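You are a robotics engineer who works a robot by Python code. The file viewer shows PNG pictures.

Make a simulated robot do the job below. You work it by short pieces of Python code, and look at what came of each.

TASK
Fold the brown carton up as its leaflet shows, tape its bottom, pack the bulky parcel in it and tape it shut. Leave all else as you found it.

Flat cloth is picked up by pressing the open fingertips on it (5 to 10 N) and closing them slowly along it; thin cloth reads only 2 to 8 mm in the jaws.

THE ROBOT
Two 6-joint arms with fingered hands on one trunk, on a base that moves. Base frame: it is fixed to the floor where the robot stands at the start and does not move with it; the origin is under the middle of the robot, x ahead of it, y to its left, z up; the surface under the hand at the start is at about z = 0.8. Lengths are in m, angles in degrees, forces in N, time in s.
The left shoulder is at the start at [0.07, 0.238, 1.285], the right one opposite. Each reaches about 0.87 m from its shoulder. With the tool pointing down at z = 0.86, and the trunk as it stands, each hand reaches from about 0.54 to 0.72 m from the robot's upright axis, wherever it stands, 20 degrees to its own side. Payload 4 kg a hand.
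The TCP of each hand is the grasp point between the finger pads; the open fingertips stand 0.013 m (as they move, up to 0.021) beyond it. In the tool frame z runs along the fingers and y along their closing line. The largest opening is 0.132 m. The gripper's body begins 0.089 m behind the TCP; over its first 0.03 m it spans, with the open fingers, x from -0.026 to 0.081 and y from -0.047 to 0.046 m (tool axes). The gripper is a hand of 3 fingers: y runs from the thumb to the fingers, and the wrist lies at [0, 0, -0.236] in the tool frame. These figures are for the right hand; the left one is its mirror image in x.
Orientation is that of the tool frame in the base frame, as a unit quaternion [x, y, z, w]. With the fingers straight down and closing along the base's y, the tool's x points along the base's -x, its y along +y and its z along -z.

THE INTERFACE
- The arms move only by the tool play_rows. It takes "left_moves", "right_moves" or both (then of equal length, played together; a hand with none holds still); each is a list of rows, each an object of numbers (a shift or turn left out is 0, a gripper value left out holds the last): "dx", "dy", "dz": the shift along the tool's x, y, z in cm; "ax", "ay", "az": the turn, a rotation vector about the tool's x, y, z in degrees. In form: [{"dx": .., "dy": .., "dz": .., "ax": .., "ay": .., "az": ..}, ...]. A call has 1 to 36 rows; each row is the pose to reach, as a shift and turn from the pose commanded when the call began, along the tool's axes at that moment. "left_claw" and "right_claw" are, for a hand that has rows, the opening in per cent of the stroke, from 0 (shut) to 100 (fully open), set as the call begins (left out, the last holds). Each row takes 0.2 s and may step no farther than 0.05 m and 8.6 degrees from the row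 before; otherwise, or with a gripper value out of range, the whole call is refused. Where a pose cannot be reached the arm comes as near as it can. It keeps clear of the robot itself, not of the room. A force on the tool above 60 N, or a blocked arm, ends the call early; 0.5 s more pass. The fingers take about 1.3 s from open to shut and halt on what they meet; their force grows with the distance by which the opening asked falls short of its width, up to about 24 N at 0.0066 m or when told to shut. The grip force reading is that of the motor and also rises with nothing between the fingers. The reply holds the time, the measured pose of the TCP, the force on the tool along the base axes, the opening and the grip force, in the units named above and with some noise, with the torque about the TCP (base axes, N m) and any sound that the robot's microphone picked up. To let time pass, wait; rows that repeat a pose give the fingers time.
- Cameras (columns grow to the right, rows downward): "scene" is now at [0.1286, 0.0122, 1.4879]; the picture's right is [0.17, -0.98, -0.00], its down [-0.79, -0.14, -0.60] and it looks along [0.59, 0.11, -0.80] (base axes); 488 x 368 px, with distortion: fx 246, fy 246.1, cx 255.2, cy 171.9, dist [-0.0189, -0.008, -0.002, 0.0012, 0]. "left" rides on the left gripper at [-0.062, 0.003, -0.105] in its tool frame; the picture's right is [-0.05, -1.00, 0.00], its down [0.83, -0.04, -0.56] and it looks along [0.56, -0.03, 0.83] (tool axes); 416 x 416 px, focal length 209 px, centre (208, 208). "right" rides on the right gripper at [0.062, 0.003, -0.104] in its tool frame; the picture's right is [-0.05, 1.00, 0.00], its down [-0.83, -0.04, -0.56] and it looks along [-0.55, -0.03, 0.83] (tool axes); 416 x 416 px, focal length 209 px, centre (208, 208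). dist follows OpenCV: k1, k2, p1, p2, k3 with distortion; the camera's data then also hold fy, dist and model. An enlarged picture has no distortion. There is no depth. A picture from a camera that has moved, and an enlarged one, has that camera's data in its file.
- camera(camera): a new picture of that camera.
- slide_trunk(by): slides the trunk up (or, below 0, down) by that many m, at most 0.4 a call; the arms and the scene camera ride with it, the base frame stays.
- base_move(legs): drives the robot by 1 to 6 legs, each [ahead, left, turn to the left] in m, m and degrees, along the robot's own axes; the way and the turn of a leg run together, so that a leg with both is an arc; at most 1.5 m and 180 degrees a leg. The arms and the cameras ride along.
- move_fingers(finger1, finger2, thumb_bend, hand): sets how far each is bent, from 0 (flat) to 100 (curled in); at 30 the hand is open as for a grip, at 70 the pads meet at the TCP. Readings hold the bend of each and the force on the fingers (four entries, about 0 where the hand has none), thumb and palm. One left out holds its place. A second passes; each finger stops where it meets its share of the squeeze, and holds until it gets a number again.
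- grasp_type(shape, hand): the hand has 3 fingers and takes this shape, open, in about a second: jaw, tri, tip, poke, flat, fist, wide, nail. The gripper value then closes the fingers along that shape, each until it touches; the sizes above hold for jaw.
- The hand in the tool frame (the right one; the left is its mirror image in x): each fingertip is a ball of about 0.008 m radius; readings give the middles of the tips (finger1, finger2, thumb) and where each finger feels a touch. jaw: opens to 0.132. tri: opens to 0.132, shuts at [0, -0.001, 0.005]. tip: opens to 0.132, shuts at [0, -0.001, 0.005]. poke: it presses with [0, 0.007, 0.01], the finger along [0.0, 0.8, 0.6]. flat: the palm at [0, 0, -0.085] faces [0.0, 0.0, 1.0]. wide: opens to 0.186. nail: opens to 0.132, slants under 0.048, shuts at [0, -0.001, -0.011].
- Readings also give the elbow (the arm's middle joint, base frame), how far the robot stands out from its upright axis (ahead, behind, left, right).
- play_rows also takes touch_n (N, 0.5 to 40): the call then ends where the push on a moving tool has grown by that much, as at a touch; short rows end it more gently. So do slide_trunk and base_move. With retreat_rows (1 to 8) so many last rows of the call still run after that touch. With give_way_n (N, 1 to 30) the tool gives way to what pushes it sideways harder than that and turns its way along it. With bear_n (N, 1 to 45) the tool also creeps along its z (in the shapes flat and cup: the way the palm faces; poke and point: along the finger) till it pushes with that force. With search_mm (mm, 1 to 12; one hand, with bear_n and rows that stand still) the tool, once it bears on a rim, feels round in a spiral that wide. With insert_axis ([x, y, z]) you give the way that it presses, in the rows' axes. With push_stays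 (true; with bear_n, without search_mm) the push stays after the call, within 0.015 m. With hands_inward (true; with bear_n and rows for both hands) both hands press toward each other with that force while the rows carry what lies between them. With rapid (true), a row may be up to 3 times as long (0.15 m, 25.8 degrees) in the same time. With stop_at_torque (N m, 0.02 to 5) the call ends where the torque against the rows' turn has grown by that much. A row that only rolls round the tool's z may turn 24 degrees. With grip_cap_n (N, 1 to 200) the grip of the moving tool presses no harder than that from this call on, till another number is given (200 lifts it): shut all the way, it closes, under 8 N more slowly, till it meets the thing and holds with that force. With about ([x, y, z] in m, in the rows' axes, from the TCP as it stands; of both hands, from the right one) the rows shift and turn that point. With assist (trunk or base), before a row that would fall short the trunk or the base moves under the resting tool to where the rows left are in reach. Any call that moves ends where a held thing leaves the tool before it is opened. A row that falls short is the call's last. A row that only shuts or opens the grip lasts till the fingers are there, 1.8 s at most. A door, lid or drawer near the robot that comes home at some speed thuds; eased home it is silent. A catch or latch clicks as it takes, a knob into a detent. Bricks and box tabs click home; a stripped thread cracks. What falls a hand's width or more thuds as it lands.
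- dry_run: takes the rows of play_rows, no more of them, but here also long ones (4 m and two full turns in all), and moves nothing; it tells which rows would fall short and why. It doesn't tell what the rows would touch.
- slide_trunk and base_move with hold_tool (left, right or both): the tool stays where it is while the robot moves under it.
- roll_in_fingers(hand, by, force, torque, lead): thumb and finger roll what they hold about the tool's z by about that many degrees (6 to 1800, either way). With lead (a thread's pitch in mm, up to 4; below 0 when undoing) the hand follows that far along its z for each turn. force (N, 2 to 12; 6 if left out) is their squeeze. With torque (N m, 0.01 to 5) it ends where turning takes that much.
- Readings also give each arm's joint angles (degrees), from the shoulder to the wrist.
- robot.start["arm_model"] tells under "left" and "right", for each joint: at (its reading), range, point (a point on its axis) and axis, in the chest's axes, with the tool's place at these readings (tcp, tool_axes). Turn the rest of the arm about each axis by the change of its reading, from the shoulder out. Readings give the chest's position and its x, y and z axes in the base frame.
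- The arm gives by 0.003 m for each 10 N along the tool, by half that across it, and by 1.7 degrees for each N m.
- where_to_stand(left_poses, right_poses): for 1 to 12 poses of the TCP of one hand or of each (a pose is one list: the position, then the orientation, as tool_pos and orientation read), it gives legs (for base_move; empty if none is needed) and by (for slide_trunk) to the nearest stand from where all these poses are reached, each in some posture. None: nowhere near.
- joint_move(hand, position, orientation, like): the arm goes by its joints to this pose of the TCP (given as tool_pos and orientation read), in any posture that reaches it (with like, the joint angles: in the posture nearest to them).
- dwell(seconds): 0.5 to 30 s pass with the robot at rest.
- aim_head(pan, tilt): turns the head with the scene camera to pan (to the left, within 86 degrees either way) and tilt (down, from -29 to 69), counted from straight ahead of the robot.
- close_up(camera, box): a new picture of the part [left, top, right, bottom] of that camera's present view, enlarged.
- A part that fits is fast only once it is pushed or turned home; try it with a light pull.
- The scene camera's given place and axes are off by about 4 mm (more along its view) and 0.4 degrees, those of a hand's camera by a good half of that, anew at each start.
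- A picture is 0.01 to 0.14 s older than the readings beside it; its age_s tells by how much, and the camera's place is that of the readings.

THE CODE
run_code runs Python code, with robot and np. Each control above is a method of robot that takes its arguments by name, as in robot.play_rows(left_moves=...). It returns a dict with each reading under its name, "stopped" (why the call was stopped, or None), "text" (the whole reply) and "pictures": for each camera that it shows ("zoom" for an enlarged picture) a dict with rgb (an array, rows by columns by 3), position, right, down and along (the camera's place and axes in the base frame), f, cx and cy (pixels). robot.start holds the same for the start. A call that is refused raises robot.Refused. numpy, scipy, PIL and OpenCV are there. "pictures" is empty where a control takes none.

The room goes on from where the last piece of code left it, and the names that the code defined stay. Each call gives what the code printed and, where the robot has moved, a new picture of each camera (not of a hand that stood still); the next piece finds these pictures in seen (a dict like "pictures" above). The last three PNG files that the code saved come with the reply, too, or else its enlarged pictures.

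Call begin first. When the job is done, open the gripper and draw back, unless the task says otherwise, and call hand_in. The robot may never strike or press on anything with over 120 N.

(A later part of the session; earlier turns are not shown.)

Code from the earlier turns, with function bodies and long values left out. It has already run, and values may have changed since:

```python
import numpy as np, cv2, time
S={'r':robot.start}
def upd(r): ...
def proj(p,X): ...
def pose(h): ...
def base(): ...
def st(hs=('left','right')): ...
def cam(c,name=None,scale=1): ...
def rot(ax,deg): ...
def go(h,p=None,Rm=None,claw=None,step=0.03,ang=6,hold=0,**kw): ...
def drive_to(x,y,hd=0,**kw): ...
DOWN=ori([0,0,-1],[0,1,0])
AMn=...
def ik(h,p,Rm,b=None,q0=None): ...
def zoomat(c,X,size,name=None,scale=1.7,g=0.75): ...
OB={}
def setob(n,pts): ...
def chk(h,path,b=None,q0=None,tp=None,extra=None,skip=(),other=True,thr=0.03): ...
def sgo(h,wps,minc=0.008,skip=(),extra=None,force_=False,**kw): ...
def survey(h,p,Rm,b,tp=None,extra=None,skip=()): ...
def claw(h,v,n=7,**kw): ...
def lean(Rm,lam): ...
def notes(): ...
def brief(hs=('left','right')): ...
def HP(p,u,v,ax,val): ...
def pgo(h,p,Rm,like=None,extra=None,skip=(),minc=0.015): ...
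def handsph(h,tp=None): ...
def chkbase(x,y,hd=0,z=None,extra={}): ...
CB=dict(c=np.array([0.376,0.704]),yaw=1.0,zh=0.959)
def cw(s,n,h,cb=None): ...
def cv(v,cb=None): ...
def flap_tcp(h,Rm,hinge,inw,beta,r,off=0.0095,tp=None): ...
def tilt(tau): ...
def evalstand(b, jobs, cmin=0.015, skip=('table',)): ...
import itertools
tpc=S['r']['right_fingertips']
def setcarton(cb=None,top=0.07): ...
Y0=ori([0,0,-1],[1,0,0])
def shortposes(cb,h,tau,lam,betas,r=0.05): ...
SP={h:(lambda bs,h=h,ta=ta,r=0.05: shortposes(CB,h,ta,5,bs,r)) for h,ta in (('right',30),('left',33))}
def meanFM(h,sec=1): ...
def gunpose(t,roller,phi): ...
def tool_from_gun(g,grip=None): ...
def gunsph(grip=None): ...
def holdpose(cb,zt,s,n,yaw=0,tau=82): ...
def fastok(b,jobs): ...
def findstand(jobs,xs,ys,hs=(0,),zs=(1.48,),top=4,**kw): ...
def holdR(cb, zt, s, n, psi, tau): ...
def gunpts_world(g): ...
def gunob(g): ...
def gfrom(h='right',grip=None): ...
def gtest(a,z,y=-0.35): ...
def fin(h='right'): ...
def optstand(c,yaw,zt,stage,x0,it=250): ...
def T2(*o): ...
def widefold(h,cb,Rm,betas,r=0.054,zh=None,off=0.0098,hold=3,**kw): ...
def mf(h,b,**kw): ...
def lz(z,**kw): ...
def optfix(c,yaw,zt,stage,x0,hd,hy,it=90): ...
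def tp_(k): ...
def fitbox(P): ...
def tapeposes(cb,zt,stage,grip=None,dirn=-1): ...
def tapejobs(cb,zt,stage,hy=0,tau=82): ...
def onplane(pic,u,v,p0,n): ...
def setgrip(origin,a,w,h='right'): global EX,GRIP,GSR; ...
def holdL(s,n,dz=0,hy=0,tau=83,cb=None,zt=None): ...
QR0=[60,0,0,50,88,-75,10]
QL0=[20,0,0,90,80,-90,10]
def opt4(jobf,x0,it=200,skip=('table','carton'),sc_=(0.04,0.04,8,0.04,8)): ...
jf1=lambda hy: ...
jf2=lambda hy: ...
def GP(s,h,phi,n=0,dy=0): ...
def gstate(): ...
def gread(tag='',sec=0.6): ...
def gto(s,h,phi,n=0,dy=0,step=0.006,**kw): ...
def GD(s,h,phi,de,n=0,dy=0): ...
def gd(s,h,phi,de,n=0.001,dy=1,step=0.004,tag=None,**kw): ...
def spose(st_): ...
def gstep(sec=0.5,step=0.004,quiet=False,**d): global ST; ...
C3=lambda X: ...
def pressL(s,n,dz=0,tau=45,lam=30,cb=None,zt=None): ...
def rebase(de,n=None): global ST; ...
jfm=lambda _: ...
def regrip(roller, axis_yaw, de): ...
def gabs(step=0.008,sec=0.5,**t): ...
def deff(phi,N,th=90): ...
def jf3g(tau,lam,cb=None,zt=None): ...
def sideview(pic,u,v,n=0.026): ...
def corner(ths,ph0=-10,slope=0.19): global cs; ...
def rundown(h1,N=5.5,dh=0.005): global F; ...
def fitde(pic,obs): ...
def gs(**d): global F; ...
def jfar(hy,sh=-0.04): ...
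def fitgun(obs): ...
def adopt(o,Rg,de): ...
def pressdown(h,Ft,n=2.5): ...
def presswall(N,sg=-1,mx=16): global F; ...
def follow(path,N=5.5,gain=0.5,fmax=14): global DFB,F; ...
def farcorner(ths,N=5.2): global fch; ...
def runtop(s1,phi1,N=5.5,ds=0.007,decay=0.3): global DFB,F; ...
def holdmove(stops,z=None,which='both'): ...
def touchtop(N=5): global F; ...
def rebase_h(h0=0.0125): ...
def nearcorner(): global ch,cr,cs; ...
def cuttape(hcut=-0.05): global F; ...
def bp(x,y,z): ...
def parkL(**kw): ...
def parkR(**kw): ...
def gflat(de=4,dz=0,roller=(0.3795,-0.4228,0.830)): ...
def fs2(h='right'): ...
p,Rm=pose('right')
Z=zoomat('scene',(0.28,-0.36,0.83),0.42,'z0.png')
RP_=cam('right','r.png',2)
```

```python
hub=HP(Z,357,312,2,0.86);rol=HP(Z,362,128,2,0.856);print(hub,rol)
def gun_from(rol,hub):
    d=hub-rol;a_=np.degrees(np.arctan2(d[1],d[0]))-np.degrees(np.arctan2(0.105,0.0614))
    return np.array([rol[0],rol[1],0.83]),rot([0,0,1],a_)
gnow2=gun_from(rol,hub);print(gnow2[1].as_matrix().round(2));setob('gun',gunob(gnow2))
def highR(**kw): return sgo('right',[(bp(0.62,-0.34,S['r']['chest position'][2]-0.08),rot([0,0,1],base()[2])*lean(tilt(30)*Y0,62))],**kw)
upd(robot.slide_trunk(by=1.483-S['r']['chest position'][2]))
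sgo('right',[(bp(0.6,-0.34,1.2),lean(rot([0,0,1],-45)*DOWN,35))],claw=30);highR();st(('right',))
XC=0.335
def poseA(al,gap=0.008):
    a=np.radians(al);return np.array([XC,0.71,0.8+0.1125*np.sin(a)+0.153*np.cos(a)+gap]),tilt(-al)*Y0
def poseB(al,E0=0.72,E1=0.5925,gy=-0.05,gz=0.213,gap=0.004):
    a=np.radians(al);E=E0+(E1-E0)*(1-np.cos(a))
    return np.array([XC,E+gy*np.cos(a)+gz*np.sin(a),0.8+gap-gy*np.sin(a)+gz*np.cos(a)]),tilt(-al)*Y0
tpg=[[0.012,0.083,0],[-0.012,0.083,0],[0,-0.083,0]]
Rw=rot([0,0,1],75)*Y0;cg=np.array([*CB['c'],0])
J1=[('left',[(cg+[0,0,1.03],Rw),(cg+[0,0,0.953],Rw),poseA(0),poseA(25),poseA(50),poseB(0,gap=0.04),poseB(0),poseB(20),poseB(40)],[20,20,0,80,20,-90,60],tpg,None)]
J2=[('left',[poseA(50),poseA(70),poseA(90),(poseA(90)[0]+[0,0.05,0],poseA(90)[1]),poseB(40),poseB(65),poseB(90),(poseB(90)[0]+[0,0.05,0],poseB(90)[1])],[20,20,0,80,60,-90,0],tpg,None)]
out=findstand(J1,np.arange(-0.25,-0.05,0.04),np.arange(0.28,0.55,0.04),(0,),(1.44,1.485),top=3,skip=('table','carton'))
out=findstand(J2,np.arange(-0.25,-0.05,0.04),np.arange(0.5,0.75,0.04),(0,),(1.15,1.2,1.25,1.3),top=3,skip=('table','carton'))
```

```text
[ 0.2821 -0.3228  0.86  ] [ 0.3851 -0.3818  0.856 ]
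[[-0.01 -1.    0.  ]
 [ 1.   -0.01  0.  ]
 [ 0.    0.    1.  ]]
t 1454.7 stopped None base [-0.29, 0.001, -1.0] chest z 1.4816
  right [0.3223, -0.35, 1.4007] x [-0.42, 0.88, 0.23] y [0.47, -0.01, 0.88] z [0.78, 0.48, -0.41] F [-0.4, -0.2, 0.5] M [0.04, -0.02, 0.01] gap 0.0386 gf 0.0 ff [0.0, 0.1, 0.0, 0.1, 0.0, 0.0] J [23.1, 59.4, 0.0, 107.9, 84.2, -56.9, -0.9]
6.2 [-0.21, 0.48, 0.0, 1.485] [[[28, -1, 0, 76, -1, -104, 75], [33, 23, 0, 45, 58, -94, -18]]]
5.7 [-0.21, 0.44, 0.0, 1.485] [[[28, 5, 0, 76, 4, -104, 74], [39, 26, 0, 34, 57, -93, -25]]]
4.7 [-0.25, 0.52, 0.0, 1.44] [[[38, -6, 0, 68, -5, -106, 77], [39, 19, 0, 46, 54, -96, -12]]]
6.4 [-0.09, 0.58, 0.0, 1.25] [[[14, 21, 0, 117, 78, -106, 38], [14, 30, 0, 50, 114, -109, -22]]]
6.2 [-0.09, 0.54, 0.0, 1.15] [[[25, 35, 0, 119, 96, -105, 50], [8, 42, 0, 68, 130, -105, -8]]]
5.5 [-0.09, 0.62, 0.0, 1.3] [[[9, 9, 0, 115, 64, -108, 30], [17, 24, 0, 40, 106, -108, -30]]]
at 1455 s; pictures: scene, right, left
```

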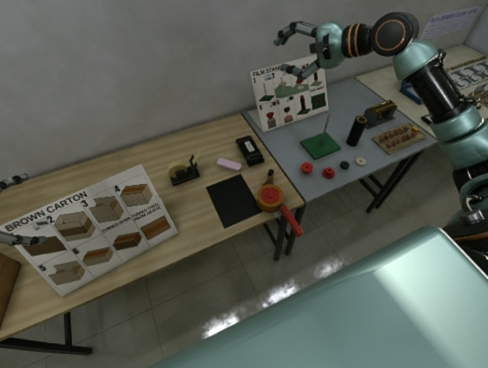

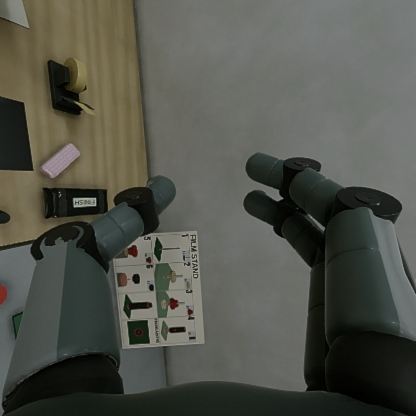

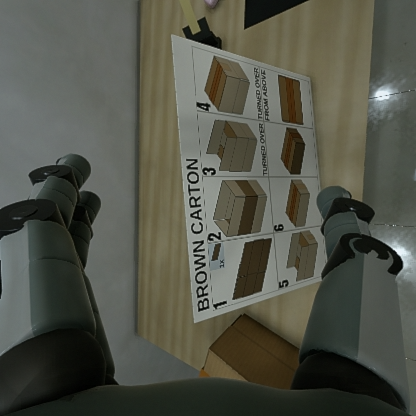

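```python
import inspect
print(tpg, QR0, QL0, AMn['left']['rg'])
st()
upd(robot.aim_head(pan=50,tilt=40))
p=cam('scene','a.png',2)
```

```text
[[0.012, 0.083, 0], [-0.012, 0.083, 0], [0, -0.083, 0]] [60, 0, 0, 50, 88, -75, 10] [20, 0, 0, 90, 80, -90, 10] [[ -66.  170.]
 [ -23.  147.]
 [   0.    0.]
 [   2.  144.]
 [-164.  164.]
 [-115.  115.]
 [-172.  172.]]
t 1454.7 stopped None base [-0.29, 0.001, -1.0] chest z 1.4816
  left [0.298, 0.315, 1.1987] x [0.3, 0.86, -0.4] y [0.82, -0.01, 0.58] z [0.49, -0.5, -0.71] F [-0.1, -0.7, 0.4] M [0.02, 0.02, 0.0] gap 0.1303 gf 0.0 ff [0.1, 0.0, 0.0, 0.0, 0.0, 0.1] J [14.4, 44.7, 0.0, 100.5, 73.0, -74.6, 0.1]
  right [0.3223, -0.35, 1.4007] x [-0.42, 0.88, 0.23] y [0.47, -0.01, 0.88] z [0.78, 0.48, -0.41] F [-0.4, -0.2, 0.5] M [0.04, -0.02, 0.01] gap 0.0386 gf 0.0 ff [0.0, 0.1, 0.0, 0.1, 0.0, 0.0] J [23.1, 59.4, 0.0, 107.9, 84.2, -56.9, -0.9]
at 1457 s; pictures: scene, a.png
```

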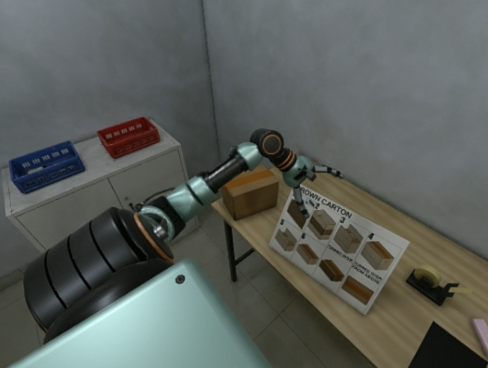

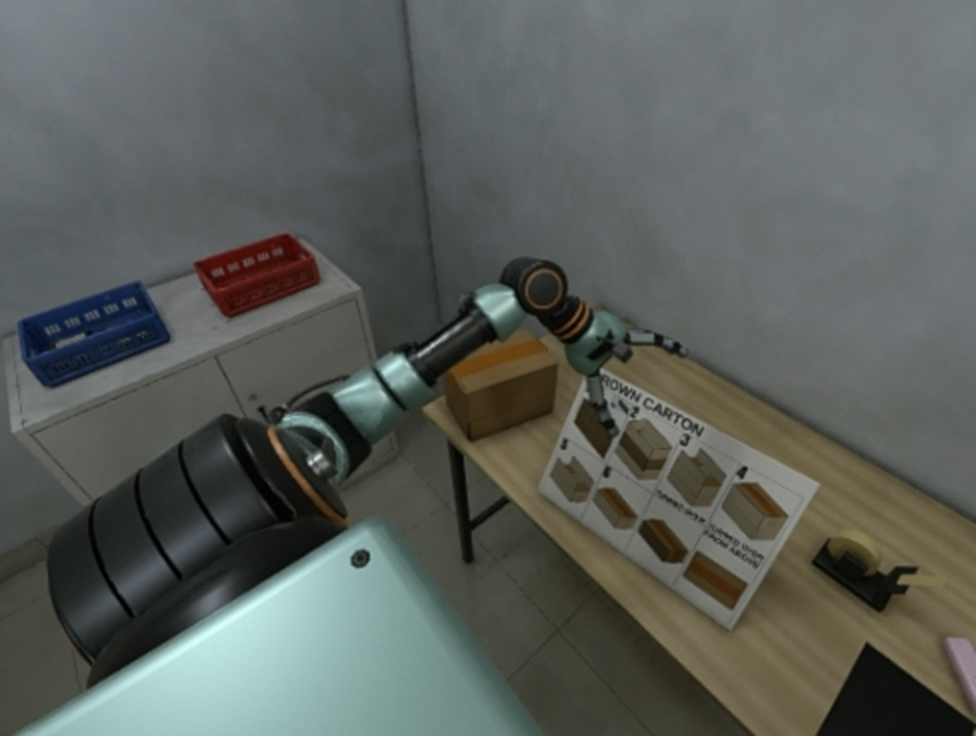

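```python
import time
def Rlev(yaw,roll):  # hand level, pointing along yaw, camera up at roll=0
    return rot([0,0,1],yaw+90)*tilt(-90)*Y0*rot([0,0,1],roll)
def rollz(ro,hg=0.113,gap=0.012):
    # ro: 180 = upside down (start), 0 = upright; grip is 0.048 from the bottom, hg from flap tips
    a=np.radians(abs(ro));c=np.cos(a);s=np.sin(a)
    return 0.8+gap+0.0745*s+max(0.05*c,-hg*c)
def rolljob(c,yaw,sg,d=0.096,ros=(180,135,90,45,0)):
    t=rot([0,0,1],yaw).apply([1,0,0])
    return [(np.array([c[0],c[1],rollz(ro)])-t*d,Rlev(yaw,sg*ro)) for ro in ros]
t0=time.time()
for b in [(-0.40,0.55,0,1.40),(-0.35,0.45,0,1.40),(-0.30,0.55,0,1.48),(-0.40,0.7,0,1.25),(-0.42,0.40,0,1.25)]:
    p,Rm=rolljob(CB['c'],-15,1)[-1]
    print(b,[np.round(q).astype(int).tolist() for q in ik('left',p,Rm,b)])
print(time.time()-t0)
```

```text
(-0.4, 0.55, 0, 1.4) []
(-0.35, 0.45, 0, 1.4) [[15, 10, 0, 29, -23, 51, 115], [15, 10, 0, 29, 157, -51, -65]]
(-0.3, 0.55, 0, 1.48) []
(-0.4, 0.7, 0, 1.25) [[5, -18, 0, 73, -60, 15, 130], [5, -18, 0, 73, 120, -15, -50]]
(-0.42, 0.4, 0, 1.25) [[10, 20, 0, 66, 137, -26, -30], [10, 20, 0, 66, -43, 26, 150]]
1.9002678394317627
at 1457 s; pictures: none, as the robot has not moved
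```

```python
t0=time.time()
for yaw in (-15,-50,-90):
    print('yaw',yaw)
    c=CB['c'] if yaw==-15 else np.array([0.335,0.705])
    for sg in (1,-1):
        ps=rolljob(c,yaw,sg,ros=(0,90,180))
        for seed in ([15,10,0,60,-30,50,115],[15,10,0,60,150,-50,-65],[30,20,0,60,80,-70,0],[30,20,0,60,-100,70,160],[30,20,0,60,-100,70,-160]):
            jobs=[('left',ps,seed,tpg,None)]
            xs=(-0.36,-0.3) if yaw==-15 else ((-0.3,-0.2) if yaw==-50 else (-0.15,-0.09))
            out=[]
            for b in itertools.product(xs,(0.45,0.55,0.65),(0,),(1.25,1.38)):
                if not fastok(b,jobs): continue
                sc,info=evalstand(b,jobs,skip=('table','carton'))
                if info is not None: out.append((sc,b,info))
            out.sort(key=lambda t:-t[0])
            if out and out[0][0]>3: print(sg,round(out[0][0],1),out[0][1],out[0][2])
print(time.time()-t0)
```

```text
yaw -15
1 22.0 (-0.36, 0.45, 0, 1.38) [[[12, 11, 0, 39, -25, 45, 119], [7, 12, 0, 51, -27, 38, 34], [2, 13, 0, 65, -31, 30, -48]]]
1 7.1 (-0.36, 0.55, 0, 1.25) [[[-4, 2, 0, 87, 115, -17, -24], [-4, 2, 0, 92, 100, -15, -99], [-5, 2, 0, 100, 75, -15, -162]]]
1 7.1 (-0.36, 0.55, 0, 1.25) [[[-4, 2, 0, 87, 115, -16, -24], [-4, 2, 0, 92, 100, -15, -99], [-5, 2, 0, 100, 75, -15, -162]]]
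1 22.0 (-0.36, 0.45, 0, 1.38) [[[12, 11, 0, 39, -25, 45, 119], [7, 12, 0, 51, -27, 38, 34], [2, 13, 0, 65, -31, 30, -48]]]
-1 9.9 (-0.3, 0.55, 0, 1.38) [[[-3, 1, 0, 60, 154, -36, -67], [-7, 1, 0, 69, 150, -31, 27], [-10, 2, 0, 80, 143, -25, 126]]]
-1 9.9 (-0.3, 0.55, 0, 1.38) [[[-3, 1, 0, 60, 154, -36, -67], [-7, 1, 0, 69, 150, -31, 27], [-10, 2, 0, 80, 143, -25, 126]]]
yaw -50
1 32.4 (-0.2, 0.55, 0, 1.38) [[[0, 18, 0, 49, -51, 70, 140], [-4, 20, 0, 59, -51, 66, 55], [-9, 23, 0, 72, -50, 61, -29]]]
1 32.4 (-0.2, 0.55, 0, 1.38) [[[0, 18, 0, 49, -51, 70, 140], [-4, 20, 0, 59, -51, 66, 55], [-9, 23, 0, 72, -50, 61, -29]]]
-1 21.1 (-0.2, 0.55, 0, 1.38) [[[0, 18, 0, 49, 129, -70, -40], [-4, 20, 0, 59, 129, -66, 54], [-9, 23, 0, 72, 130, -61, 151]]]
-1 21.1 (-0.2, 0.55, 0, 1.38) [[[0, 18, 0, 49, 129, -70, -40], [-4, 20, 0, 59, 129, -66, 54], [-9, 23, 0, 72, 130, -61, 151]]]
yaw -90
1 9.9 (-0.09, 0.55, 0, 1.25) [[[10, 29, 0, 58, -65, 105, 162], [8, 31, 0, 65, -61, 103, 77], [6, 35, 0, 74, -56, 99, -8]]]
1 9.9 (-0.09, 0.55, 0, 1.25) [[[10, 29, 0, 58, -65, 105, 162], [8, 31, 0, 65, -61, 103, 76], [6, 35, 0, 74, -56, 99, -8]]]
5.224136829376221
at 1457 s; pictures: none, as the robot has not moved
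```

```python
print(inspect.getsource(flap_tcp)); print(tpc)
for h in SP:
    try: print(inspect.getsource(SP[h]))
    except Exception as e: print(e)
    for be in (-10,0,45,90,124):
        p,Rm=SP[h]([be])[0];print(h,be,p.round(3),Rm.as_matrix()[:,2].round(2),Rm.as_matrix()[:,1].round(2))
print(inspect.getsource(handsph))
d=OB['leaflet'].data
for z0 in (0.82,0.9,1.0,1.04):
    m=(d[:,2]>z0)&(d[:,2]<z0+0.02);e=d[m];i=e[:,1].argmax();j=e[:,1].argmin();print(z0,e[i].round(3),e[j].round(3), e[:,0].min().round(3),e[:,0].max().round(3))
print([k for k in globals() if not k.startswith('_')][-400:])
```

```text
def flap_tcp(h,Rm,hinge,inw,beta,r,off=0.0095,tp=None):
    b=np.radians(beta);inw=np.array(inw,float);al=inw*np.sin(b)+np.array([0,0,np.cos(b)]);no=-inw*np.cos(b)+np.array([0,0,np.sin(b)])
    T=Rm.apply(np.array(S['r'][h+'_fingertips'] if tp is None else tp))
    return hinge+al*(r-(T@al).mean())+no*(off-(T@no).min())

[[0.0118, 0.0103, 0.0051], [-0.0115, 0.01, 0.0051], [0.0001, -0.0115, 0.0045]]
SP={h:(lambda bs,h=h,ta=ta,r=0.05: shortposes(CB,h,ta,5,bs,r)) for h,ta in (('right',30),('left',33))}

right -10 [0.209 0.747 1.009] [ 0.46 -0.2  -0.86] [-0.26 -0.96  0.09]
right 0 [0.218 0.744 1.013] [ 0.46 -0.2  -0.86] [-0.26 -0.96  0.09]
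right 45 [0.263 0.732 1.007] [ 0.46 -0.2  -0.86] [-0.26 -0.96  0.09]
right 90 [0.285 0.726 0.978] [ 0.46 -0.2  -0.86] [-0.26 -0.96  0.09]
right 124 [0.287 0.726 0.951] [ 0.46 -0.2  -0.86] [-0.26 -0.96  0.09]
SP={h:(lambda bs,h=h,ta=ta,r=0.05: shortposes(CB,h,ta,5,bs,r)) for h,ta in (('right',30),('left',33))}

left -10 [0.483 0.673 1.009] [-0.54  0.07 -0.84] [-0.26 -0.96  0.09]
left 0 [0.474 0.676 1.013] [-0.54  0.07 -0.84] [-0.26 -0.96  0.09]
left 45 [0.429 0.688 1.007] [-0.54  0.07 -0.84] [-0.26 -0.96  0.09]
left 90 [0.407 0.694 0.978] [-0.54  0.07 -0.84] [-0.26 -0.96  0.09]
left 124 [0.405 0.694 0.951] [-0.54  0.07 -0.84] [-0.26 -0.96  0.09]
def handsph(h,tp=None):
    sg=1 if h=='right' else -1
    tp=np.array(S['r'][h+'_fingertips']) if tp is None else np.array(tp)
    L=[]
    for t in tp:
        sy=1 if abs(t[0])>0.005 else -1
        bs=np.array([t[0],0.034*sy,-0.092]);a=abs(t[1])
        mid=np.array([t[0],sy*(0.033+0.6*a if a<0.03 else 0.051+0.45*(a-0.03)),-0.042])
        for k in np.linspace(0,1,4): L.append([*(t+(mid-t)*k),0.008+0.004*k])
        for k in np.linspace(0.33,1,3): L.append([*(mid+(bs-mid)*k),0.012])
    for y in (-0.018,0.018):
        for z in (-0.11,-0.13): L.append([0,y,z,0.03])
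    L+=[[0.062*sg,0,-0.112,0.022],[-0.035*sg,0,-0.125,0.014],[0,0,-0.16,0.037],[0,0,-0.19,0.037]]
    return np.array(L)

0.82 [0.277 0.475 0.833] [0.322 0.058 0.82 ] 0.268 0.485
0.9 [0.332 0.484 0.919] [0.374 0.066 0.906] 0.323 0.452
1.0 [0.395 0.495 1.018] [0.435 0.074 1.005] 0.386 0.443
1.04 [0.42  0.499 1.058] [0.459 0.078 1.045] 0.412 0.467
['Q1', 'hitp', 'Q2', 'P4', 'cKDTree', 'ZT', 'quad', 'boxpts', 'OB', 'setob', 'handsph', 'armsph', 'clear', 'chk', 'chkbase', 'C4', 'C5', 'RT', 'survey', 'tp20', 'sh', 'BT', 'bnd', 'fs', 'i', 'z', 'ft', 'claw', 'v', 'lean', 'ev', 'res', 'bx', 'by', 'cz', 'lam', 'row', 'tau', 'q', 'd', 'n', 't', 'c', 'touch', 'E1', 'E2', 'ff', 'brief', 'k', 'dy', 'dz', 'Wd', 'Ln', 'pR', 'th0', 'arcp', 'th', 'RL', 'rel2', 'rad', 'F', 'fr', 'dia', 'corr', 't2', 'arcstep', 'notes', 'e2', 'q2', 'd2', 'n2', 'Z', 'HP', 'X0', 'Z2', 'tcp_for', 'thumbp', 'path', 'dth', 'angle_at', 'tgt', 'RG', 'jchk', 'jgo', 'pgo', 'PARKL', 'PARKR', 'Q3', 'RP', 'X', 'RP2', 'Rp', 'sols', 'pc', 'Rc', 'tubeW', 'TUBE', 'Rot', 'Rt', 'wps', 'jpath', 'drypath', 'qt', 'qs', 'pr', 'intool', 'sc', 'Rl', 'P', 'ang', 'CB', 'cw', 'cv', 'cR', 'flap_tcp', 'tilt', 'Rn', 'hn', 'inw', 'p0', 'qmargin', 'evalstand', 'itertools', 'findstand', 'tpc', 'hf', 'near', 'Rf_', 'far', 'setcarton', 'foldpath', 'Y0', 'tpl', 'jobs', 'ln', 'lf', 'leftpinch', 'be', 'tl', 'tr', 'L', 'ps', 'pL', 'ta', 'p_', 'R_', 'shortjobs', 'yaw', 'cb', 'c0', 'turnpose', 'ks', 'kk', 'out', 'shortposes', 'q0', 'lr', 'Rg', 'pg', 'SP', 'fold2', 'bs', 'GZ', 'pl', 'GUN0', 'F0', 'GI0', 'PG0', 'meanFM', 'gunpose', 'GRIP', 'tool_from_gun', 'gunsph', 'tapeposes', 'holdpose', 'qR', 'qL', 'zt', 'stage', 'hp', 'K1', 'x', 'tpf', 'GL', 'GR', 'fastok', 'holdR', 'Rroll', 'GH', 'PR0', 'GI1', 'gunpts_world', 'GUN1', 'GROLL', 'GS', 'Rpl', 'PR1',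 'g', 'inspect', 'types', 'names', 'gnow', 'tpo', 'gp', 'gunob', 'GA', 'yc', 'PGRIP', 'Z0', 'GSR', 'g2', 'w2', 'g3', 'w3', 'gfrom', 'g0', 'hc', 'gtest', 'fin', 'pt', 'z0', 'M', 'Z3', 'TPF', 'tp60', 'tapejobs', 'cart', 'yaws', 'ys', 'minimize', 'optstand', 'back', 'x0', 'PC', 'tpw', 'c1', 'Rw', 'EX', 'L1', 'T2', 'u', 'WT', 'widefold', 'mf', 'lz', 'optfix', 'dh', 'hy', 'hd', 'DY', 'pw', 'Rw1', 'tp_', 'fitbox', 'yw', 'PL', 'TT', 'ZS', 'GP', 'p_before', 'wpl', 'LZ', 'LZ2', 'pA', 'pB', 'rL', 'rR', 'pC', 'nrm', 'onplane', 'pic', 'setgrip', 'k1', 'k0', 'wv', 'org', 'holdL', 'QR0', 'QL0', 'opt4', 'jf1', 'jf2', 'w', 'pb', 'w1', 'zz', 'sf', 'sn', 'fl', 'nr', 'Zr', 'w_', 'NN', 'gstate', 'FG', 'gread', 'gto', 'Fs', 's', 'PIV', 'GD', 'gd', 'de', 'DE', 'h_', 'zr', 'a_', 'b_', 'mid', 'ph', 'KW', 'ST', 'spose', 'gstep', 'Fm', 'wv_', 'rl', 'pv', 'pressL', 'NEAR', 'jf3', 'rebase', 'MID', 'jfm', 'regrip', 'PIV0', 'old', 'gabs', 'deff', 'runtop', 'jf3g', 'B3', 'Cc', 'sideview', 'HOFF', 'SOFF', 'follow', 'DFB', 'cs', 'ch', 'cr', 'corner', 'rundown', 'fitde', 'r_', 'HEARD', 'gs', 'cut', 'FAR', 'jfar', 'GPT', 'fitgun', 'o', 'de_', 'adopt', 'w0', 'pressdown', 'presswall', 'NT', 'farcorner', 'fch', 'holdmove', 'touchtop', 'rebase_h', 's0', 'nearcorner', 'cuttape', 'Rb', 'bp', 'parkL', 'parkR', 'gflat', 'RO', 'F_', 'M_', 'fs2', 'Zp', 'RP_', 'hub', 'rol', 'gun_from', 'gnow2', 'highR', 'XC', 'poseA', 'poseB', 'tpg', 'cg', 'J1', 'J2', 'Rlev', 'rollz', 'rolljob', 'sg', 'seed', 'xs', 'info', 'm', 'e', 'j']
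at 1457 s; pictures: none, as the robot has not moved
```

```python
def sjobs(cb,tr=30,tl=33,lam=5,bs=(-12,45,90,118)):
    return [('right',shortposes(cb,'right',tr,lam,bs),[30,10,0,60,90,-60,0],tpc,None),('left',shortposes(cb,'left',tl,lam,bs),[20,30,0,80,80,-80,0],tpc,None)]
for c,yaw in (((0.335,0.705),-90),((0.32,0.715),-90),((0.32,0.715),-80),((0.32,0.715),-100)):
    cb=dict(c=np.array(c),yaw=yaw+180,zh=0.893)
    print(c,yaw)
    out=findstand(sjobs(cb),(-0.32,-0.27,-0.22),(0.62,0.72,0.82),(yaw+90,),(1.36,1.42,1.48),top=2,skip=('table','carton'))
    if out:
        b=out[0][1]
        for h,ps,q0,tp,ex in sjobs(cb): print('  ',h,chk(h,ps,b,q0,tp,skip=('carton',),thr=0.08))
```

```text
(0.335, 0.705) -90
4.2 [-0.27, 0.72, 0.0, 1.42] [[[35, 4, 0, 54, 34, -87, -5], [39, -4, 0, 39, 28, -73, -6]], [[35, 2, 0, 53, 35, -85, -5], [40, -6, 0, 35, 30, -71, -7]]]
4.2 [-0.22, 0.72, 0.0, 1.36] [[[25, 6, 0, 81, 36, -100, 5], [24, -6, 0, 73, 25, -91, 3]], [[25, 3, 0, 80, 36, -99, 5], [24, -8, 0, 71, 25, -89, 3]]]
   right {'err': np.float64(0.0001), 'marg': np.float64(18.7), 'q': [39.0, -4.0, 0.0, 39.0, 28.0, -73.0, -6.0], 'near': {'leaflet': 0.013, 'table': 0.073}}
   left {'err': np.float64(0.0001), 'marg': np.float64(16.8), 'q': [40.0, -6.0, 0.0, 35.0, 30.0, -71.0, -7.0], 'near': {'table': 0.073}}
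(0.32, 0.715) -90
12.3 [-0.32, 0.72, 0.0, 1.36] [[[44, 3, 0, 51, 32, -91, -2], [46, -5, 0, 37, 27, -78, -2]], [[44, 3, 0, 49, 35, -90, -3], [47, -5, 0, 34, 30, -76, -4]]]
12.0 [-0.27, 0.72, 0.0, 1.42] [[[32, 3, 0, 60, 33, -88, -3], [34, -6, 0, 47, 26, -76, -4]], [[32, 3, 0, 59, 36, -87, -4], [35, -6, 0, 44, 29, -75, -5]]]
   right {'err': np.float64(0.0001), 'marg': np.float64(17.8), 'q': [46.0, -5.0, 0.0, 37.0, 27.0, -78.0, -2.0], 'near': {'leaflet': 0.03, 'table': 0.073}}
   left {'err': np.float64(0.0001), 'marg': np.float64(17.8), 'q': [47.0, -5.0, 0.0, 34.0, 30.0, -76.0, -4.0], 'near': {'table': 0.073}}
(0.32, 0.715) -80
4.0 [-0.22, 0.62, 10.0, 1.36] [[[24, 4, 0, 83, 34, -101, 6], [23, -8, 0, 75, 23, -91, 3]], [[24, 5, 0, 82, 38, -100, 5], [23, -7, 0, 74, 27, -91, 3]]]
4.0 [-0.22, 0.62, 10.0, 1.48] [[[23, 3, 0, 62, 33, -83, -6], [28, -6, 0, 45, 26, -69, -7]], [[24, 4, 0, 60, 37, -82, -8], [28, -5, 0, 43, 31, -69, -10]]]
   right {'err': np.float64(0.0001), 'marg': np.float64(14.3), 'q': [23.0, -8.0, 0.0, 75.0, 23.0, -91.0, 3.0], 'near': {'leaflet': 0.013, 'table': 0.073}}
   left {'err': np.float64(0.0), 'marg': np.float64(15.4), 'q': [23.0, -7.0, 0.0, 74.0, 27.0, -91.0, 3.0], 'near': {'table': 0.073}}
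(0.32, 0.715) -100
12.7 [-0.27, 0.82, -10.0, 1.42] [[[34, 3, 0, 57, 33, -87, -4], [37, -6, 0, 41, 26, -74, -4]], [[34, 4, 0, 55, 36, -86, -5], [38, -5, 0, 39, 30, -73, -7]]]
11.1 [-0.27, 0.82, -10.0, 1.36] [[[34, 3, 0, 67, 33, -96, 2], [34, -6, 0, 57, 24, -86, 1]], [[34, 4, 0, 66, 37, -95, 1], [34, -6, 0, 56, 28, -85, 0]]]
   right {'err': np.float64(0.0001), 'marg': np.float64(17.3), 'q': [37.0, -6.0, 0.0, 41.0, 26.0, -74.0, -4.0], 'near': {'leaflet': 0.046, 'table': 0.073}}
   left {'err': np.float64(0.0001), 'marg': np.float64(18.0), 'q': [38.0, -5.0, 0.0, 39.0, 30.0, -73.0, -7.0], 'near': {'table': 0.073}}
at 1457 s; pictures: none, as the robot has not moved
```

```python
print(chkbase(-0.36,0.45,0,1.48)); print(chkbase(-0.36,0.45,0,1.38))
print(S['r']['text'][:2500])
```

```text
{}
{}
t: 1456.5
left_tool_pos: [0.1473, 0.4082, 1.1986]
left_orientation: [0.575, 0.724, 0.108, 0.365]
left_contact_force: [0.1, 0.6, 0.1]
left_moment: [-0.01, 0.03, 0.0]
left_finger_gap: 0.1303
left_grasp_force: 0.0
left_shape: jaw
left_bend: [30.0, 30.0, 31.0]
left_finger forces: [0.0, 0.0, 0.0, 0.0, 0.0, 0.1]
left_fingertips: [[-0.012, 0.0741, 0.0046], [0.0125, 0.0738, 0.0048], [-0.0004, -0.0753, 0.004]]
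left_joint angles: [14.4, 44.7, 0.0, 100.5, 73.0, -74.6, 0.1]
left_elbow: [-0.2945, 0.3702, 1.2708]
right_tool_pos: [0.4375, -0.1903, 1.3998]
right_orientation: [0.348, 0.763, 0.537, 0.094]
right_contact_force: [0.1, -0.5, 0.4]
right_moment: [0.01, 0.03, -0.02]
right_finger_gap: 0.0386
right_grasp_force: 0.0
right_shape: jaw
right_bend: [58.0, 58.0, 59.0]
right_finger forces: [0.1, 0.1, 0.1, 0.0, 0.0, 0.1]
right_fingertips: [[0.0119, 0.0286, 0.0043], [-0.0115, 0.0265, 0.005], [-0.0001, -0.0293, 0.0034]]
right_joint angles: [23.3, 59.2, 0.0, 107.8, 84.1, -57.0, -1.0]
right_elbow: [0.0825, -0.5264, 1.3423]
trunk travel left (down, up): [-0.929, 0.011]
robot x, y, heading: [-0.2662, -0.1148, 22.6]
stands out: [0.658, 0.264, 0.534, 0.588]
chest position: [-0.2576, -0.1138, 1.4816]
chest axes: [[0.9241, 0.3821, -0.0023], [-0.3821, 0.9241, 0.0001], [0.0021, 0.0008, 1.0]]
head pan, tilt: [49.9, 40.0]
at 1457 s; pictures: none, as the robot has not moved
```

```python
drive_to(-0.38,0.45,0);st()
upd(robot.aim_head(pan=20,tilt=42))
Z=zoomat('scene',[0.347,0.713,0.92],0.45,'a.png',2)
print(Z['rgb'].shape)
for s,n in ((-1,1),(-1,-1),(1,-1),(1,1)):
    print(s,n,(proj(Z,cw(s*0.111,n*0.0735,0.002))*2).round(),(proj(Z,cw(s*0.111,n*0.0735,-0.159))*2).round())
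```

```text
t 1459.9 stopped None base [-0.373, 0.462, -0.4] chest z 1.4825
  left [0.2072, 0.7823, 1.1975] x [0.29, 0.87, -0.4] y [0.82, -0.0, 0.58] z [0.5, -0.5, -0.71] F [0.2, -0.4, 1.0] M [0.0, 0.01, -0.01] gap 0.1303 gf 0.1 ff [0.1, 0.0, 0.1, 0.0, 0.0, 0.0] J [14.4, 44.8, 0.0, 100.5, 73.0, -74.6, 0.1]
  right [0.242, 0.1198, 1.4] x [-0.44, 0.87, 0.23] y [0.47, -0.0, 0.88] z [0.77, 0.49, -0.41] F [0.4, 0.2, -0.1] M [0.01, -0.01, -0.03] gap 0.0386 gf 0.1 ff [0.1, 0.1, 0.0, 0.0, 0.0, 0.1] J [23.2, 59.3, 0.0, 107.7, 84.3, -57.0, -1.0]
(372, 488, 3)
-1 1 [[199. 404.]] [[233. 616.]]
-1 -1 [[480. 572.]] [[485. 779.]]
1 -1 [[760. 232.]] [[738. 446.]]
1 1 [[499. 106.]] [[502. 320.]]
at 1461 s; pictures: scene, right, left, a.png
```

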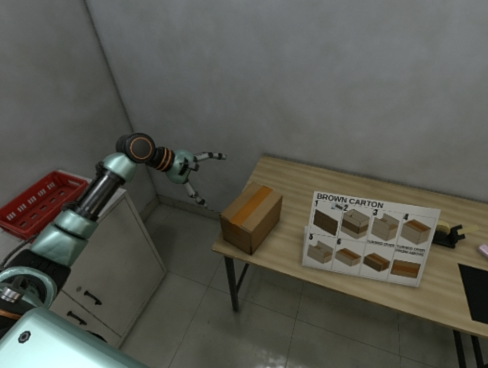

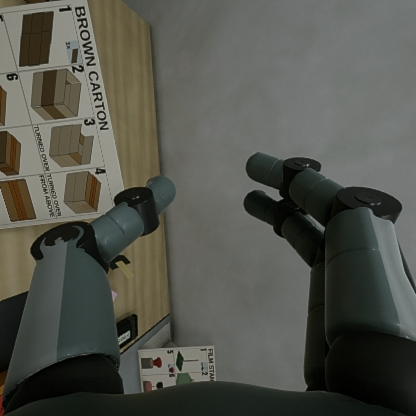

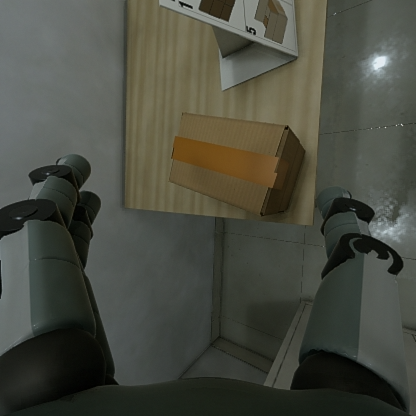

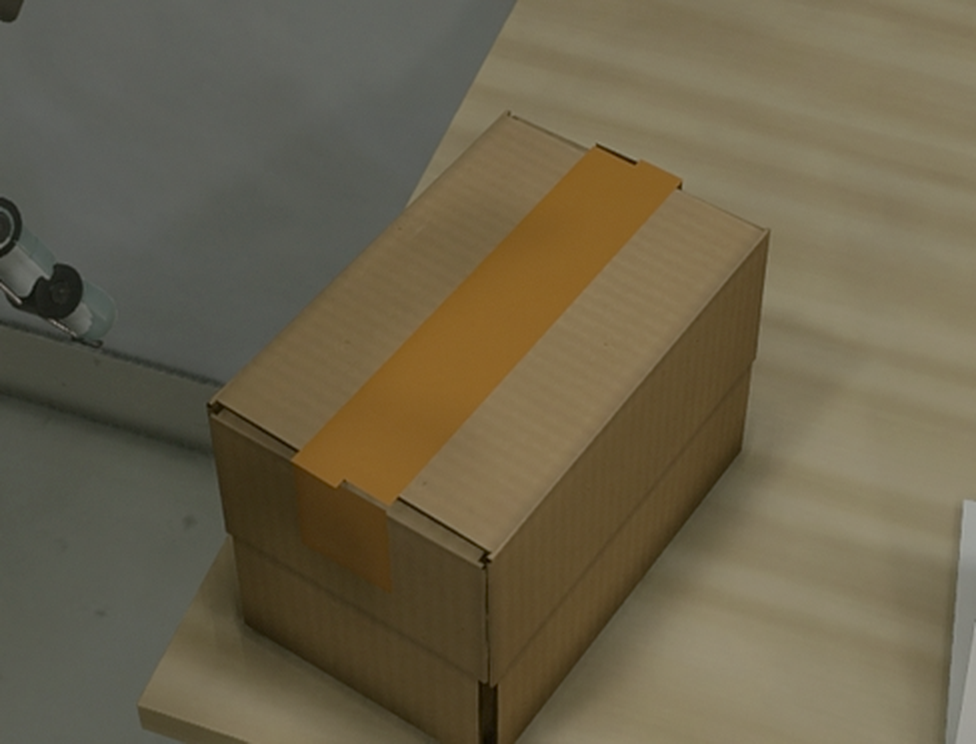

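```python
P=[HP(Z,u,v,2,0.961) for u,v in ((208,404),(487,562),(770,231),(506,112))];print(np.array(P))
c,yw=fitbox(P)
CB['c']=np.array(c);CB['yaw']=float(yw);setcarton(CB,0.004)
pg=rolljob(CB['c'],CB['yaw'],1,d=0.22,ros=(180,))[0];pg=(pg[0]+[0,0,0.06],pg[1]);print(pg[0])
print(survey('left',pg[0],pg[1],(*base(),1.40),tpg))
print(survey('left',pg[0]+[0,0,0.08],pg[1],(*base(),1.4825),tpg))
```

```text
[[0.2602 0.8095 0.961 ]
 [0.2262 0.67   0.961 ]
 [0.4373 0.6095 0.961 ]
 [0.4701 0.7508 0.961 ]]
centre [0.3484 0.71  ] long (np.float64(-15.8), np.float64(0.2188)) wide (np.float64(76.6), np.float64(0.1443))
[0.13676204 0.76985165 0.985     ]
[([-21, 23, 0, 92, -16, 24, -54], {})]
[([-21, 23, 0, 91, -16, 24, -54], {})]
at 1461 s; pictures: none, as the robot has not moved
```

```python
drive_to(-0.50,0.46,0)
upd(robot.slide_trunk(by=1.40-S['r']['chest position'][2]))
Rs=Rlev(CB['yaw'],180)
p1=bp(0.56,0.30,1.0)
print(survey('left',p1,Rs,None,tpg))
pgo('left',p1,Rs,like=[-15,20,0,85,-20,25,-50]);st()
upd(robot.grasp_type(shape='wide',hand='left'));st('left');fin('left')
print(chkbase(-0.37,0.45,0,1.38))
```

```text
[([-13, 22, 0, 89, -28, 21, -42], {}), ([-13, 22, 0, 89, 152, -21, 138], {})]
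t 1470.1 stopped None base [-0.501, 0.46, 0.1] chest z 1.4001
  left [0.0588, 0.7611, 0.9994] x [0.0, 0.0, 1.0] y [-0.27, -0.96, 0.0] z [0.96, -0.27, -0.0] F [0.6, -0.1, -0.7] M [-0.01, -0.01, 0.01] gap 0.1303 gf 0.0 ff [0.0, 0.0, 0.1, 0.1, 0.1, 0.0] J [-13.4, 21.9, 0.0, 89.4, -27.3, 20.9, -42.7]
  right [0.1162, 0.1187, 1.3177] x [-0.44, 0.87, 0.23] y [0.47, -0.0, 0.88] z [0.77, 0.5, -0.4] F [-0.0, 0.2, -0.5] M [0.04, -0.02, 0.01] gap 0.0386 gf 0.1 ff [0.0, 0.0, 0.0, 0.1, 0.0, 0.1] J [23.6, 58.8, 0.0, 107.5, 84.0, -57.5, -1.1]
t 1471.0 stopped None base [-0.501, 0.46, 0.1] chest z 1.4001
  left [0.0586, 0.7612, 0.9996] x [0.0, 0.0, 1.0] y [-0.27, -0.96, 0.0] z [0.96, -0.27, -0.0] F [0.7, 1.0, -0.5] M [-0.04, 0.02, 0.02] gap 0.1854 gf 0.0 ff [0.1, 0.0, 0.0, 0.0, 0.1, 0.1] J [-13.5, 22.0, 0.0, 89.5, -27.2, 20.9, -42.7]
    [0.1, 0.0, 0.0, 0.0, 0.1, 0.1] [[-0.0117, 0.1012, -0.0123], [0.0116, 0.102, -0.0117], [0.0001, -0.1021, -0.0149]] None
{}
at 1471 s; pictures: scene, right, left
```

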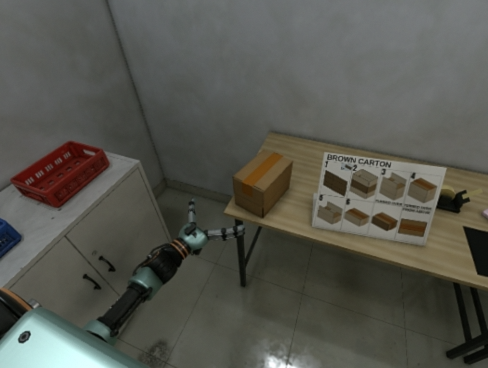

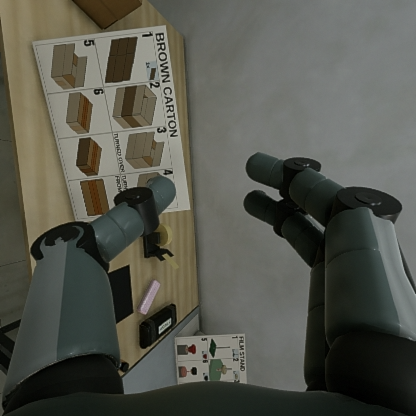

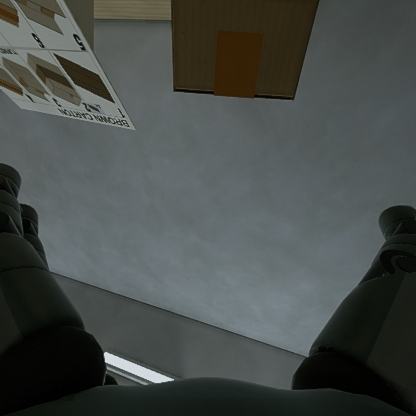

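```python
drive_to(-0.37,0.45,0)
upd(robot.slide_trunk(by=1.38-S['r']['chest position'][2]))
def pgrip(d,z=0.912): 
    X=cw(-d,0,0);X[2]=z;return X
sgo('left',[(pgrip(0.165,0.99),Rs),(pgrip(0.165),Rs)],claw=79,hold=2,skip=('table',));st('left');fin('left')
upd(robot.aim_head(pan=28,tilt=45))
Z=zoomat('scene',pgrip(0.16),0.36,'a.png',2)
```

```text
t 1475.3 stopped None base [-0.369, 0.445, -0.1] chest z 1.3815
  left [0.1874, 0.7542, 0.9133] x [-0.0, 0.0, 1.0] y [-0.27, -0.96, 0.0] z [0.96, -0.27, -0.0] F [-0.9, 0.0, 0.3] M [0.01, -0.02, 0.0] gap 0.147 gf 0.0 ff [0.1, 0.0, 0.1, 0.0, 0.0, 0.0] J [-7.9, 17.5, 0.0, 71.6, -23.2, 32.9, -52.4]
    [0.1, 0.0, 0.1, 0.0, 0.0, 0.0] [[-0.0118, 0.0795, 0.0007], [0.012, 0.0809, 0.002], [0.0008, -0.082, 0.0006]] None
at 1476 s; pictures: scene, right, left, a.png
```

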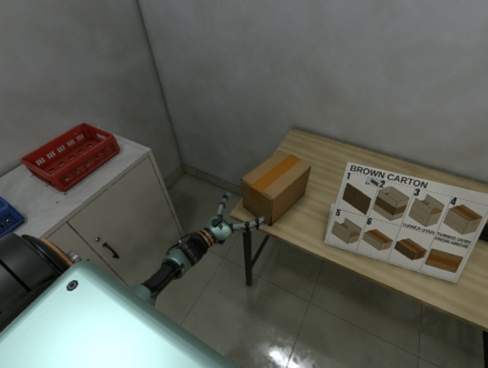

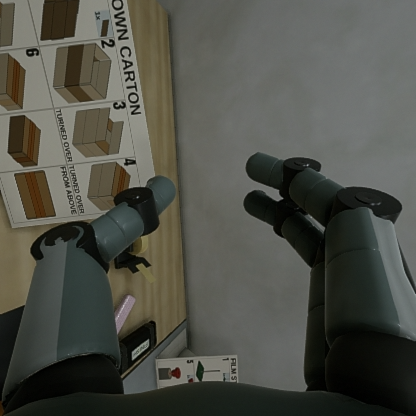

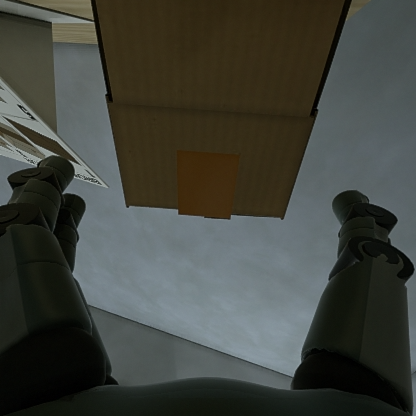

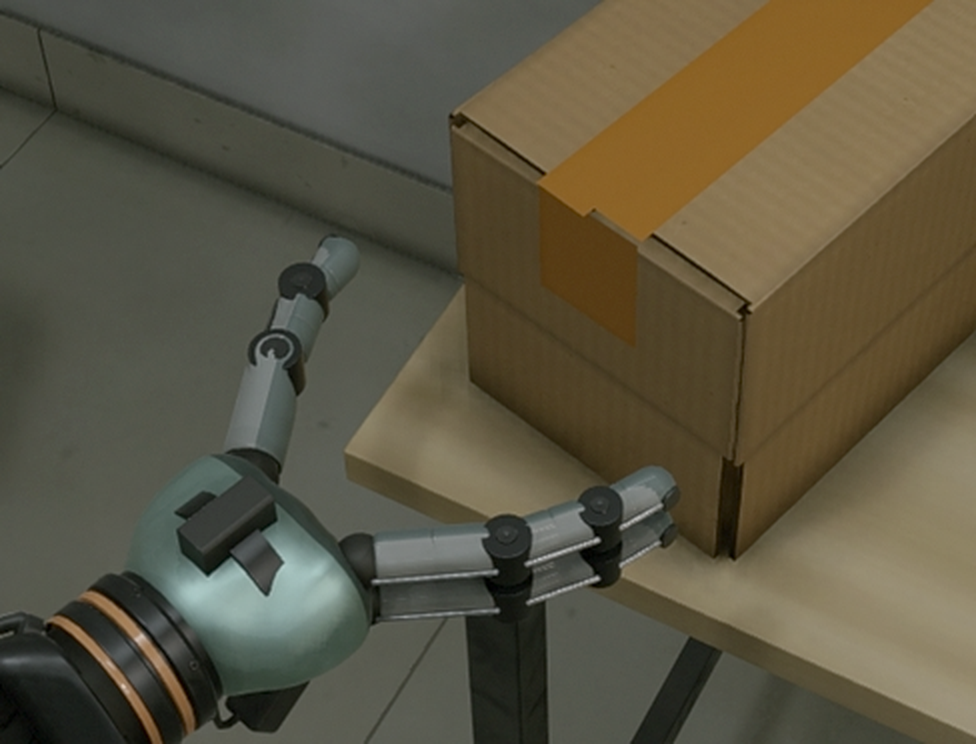

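```python
p,Rm=pose('left')
for nm,(u,v),z in (('f tip',(652,487),0.925),('f j3',(600,502),0.936),('f j2',(508,535),0.937),('f j1',(358,555),0.93),('t tip',(338,256),0.913),('t j3',(301,278),0.924),('t j2',(273,348),0.926)):
    print(nm,Rm.inv().apply(HP(Z,u,v,2,z)-p).round(4))
for u,v in ((452,118),(746,316)): print('top corner',Rm.inv().apply(HP(Z,u,v,2,0.961)-p).round(4))
L=cam('left','b.png',2)
for u,v in ((127,207),(283,218)): print('top corner L',Rm.inv().apply(HP(L,u,v,2,0.959)-p).round(4), Rm.inv().apply(onplane(L,u,v,cw(-0.111,0,0),cv([1,0,0]))-p).round(4))
for u,v in ((107,101),(318,115)): print('hinge L', Rm.inv().apply(onplane(L,u,v,cw(-0.111,0,0),cv([1,0,0]))-p).round(4))
```

```text
f tip [0.0118 0.0806 0.0022]
f j3 [ 0.0228  0.0767 -0.02  ]
f j2 [ 0.0237  0.0637 -0.0511]
f j1 [ 0.0167  0.0293 -0.088 ]
t tip [-0.0002 -0.0833  0.0037]
t j3 [ 0.0108 -0.078  -0.0187]
t j2 [ 0.0127 -0.0596 -0.0484]
top corner [ 0.0479 -0.0698  0.0545]
top corner [0.0479 0.0728 0.0586]
top corner L [0.0459 0.0718 0.0542] [0.0468 0.0724 0.0555]
top corner L [ 0.0459 -0.0693  0.0472] [ 0.0523 -0.0737  0.0563]
hinge L [-0.0402  0.072   0.0556]
hinge L [-0.0389 -0.0757  0.0564]
at 1476 s; pictures: b.png
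```

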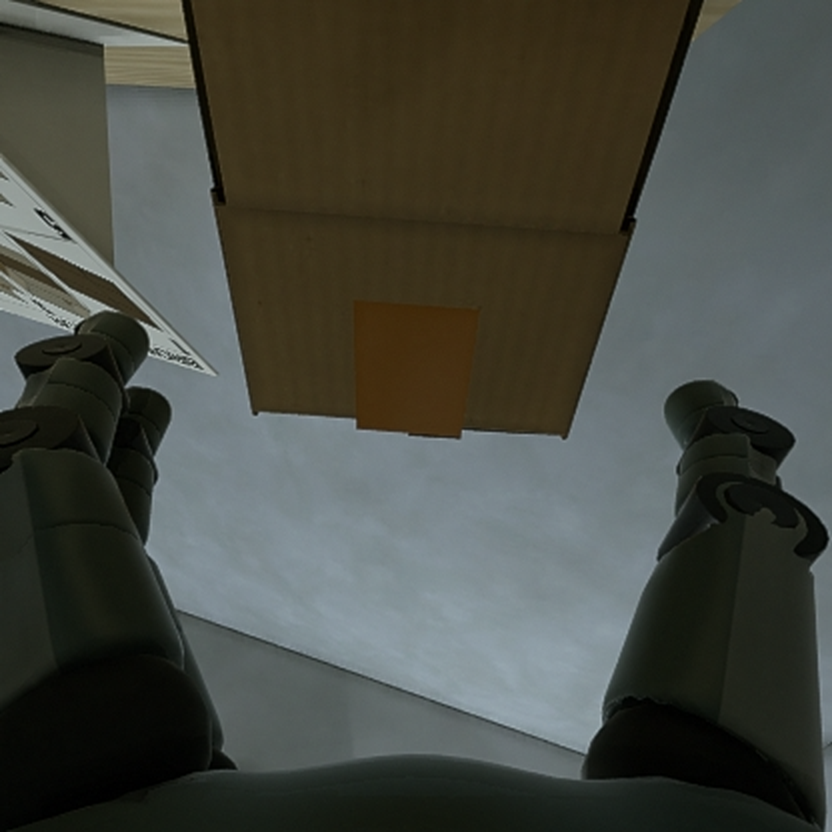

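```python
p,Rm=pose('left');pG=p+Rs.apply([0,-0.0005,0.0675]);pG[2]=0.912
claw('left',100,4)
go('left',pG,Rs,step=0.005,touch_n=3);brief('left')
F0=meanFM('left',1);print(F0)
claw('left',0,8,grip_cap_n=24);st('left');fin('left')
```

```text
1481.0  l [0.2533, 0.7357, 0.911] F[0.4, 0.0, 1.5] ff[0.0, 0.0, 0.1]   
(array([0.15, 0.11, 0.03]), array([-0.004, -0.009,  0.02 ]))
t 1484.8 stopped None base [-0.369, 0.445, -0.1] chest z 1.3808
  left [0.2533, 0.7359, 0.911] x [0.0, -0.0, 1.0] y [-0.27, -0.96, -0.0] z [0.96, -0.27, -0.0] F [-0.4, 0.7, 0.0] M [0.0, -0.02, 0.03] gap 0.1461 gf 24.2 ff [12.3, 13.4, 0.0, 0.0, 27.4, 0.0] J [4.4, 13.5, 0.0, 59.7, -30.6, 33.8, -49.7]
    [12.3, 13.4, 0.0, 0.0, 27.4, 0.0] [[-0.0119, 0.082, 0.0005], [0.0122, 0.0813, 0.0011], [-0.0007, -0.079, 0.0014]] [[-0.0121, 0.0747, -0.0044], [0.0114, 0.0749, -0.0044], [0.0001, -0.0713, -0.0137]]
at 1485 s; pictures: scene, left
```

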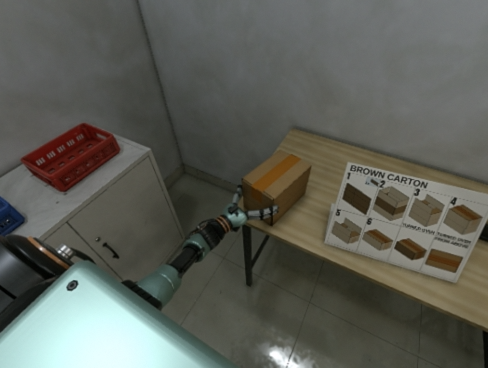

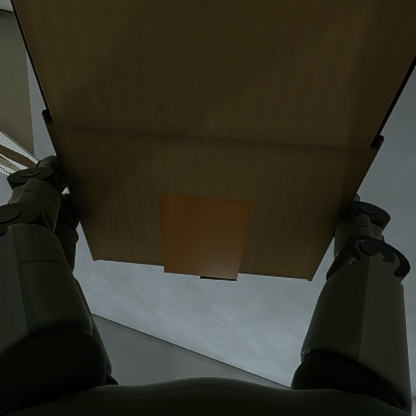

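```python
L0=cam('left')
go('left',pG+[0,0,0.015],Rs,step=0.004,hold=1);brief('left');fin('left')
print(meanFM('left',1))
L1=cam('left','b.png',1.5)
Z=zoomat('scene',cw(0,0,-0.07),0.48,'a.png',2)
for s,n in ((-1,1),(-1,-1),(1,-1),(1,1)):
    print(s,n,(proj(Z,cw(s*0.1095,n*0.072,0.002+0.015))*2).round())
```

```text
1486.1  l [0.2533, 0.7382, 0.9261] F[0.3, 1.1, -1.5] ff[12.0, 13.4, 26.8]   
    [12.0, 13.4, 0.0, 0.0, 26.8, 0.0] [[-0.0119, 0.082, 0.0005], [0.0122, 0.0813, 0.0011], [-0.0007, -0.079, 0.0014]] [[-0.0123, 0.0748, -0.0049], [0.0114, 0.0752, -0.0042], [-0.0006, -0.0713, -0.0147]]
(array([-0.17, -0.  , -0.78]), array([ 0.039,  0.114, -0.01 ]))
-1 1 [[220. 294.]]
-1 -1 [[464. 468.]]
1 -1 [[771. 203.]]
1 1 [[533.  68.]]
at 1487 s; pictures: scene, left, b.png, a.png
```

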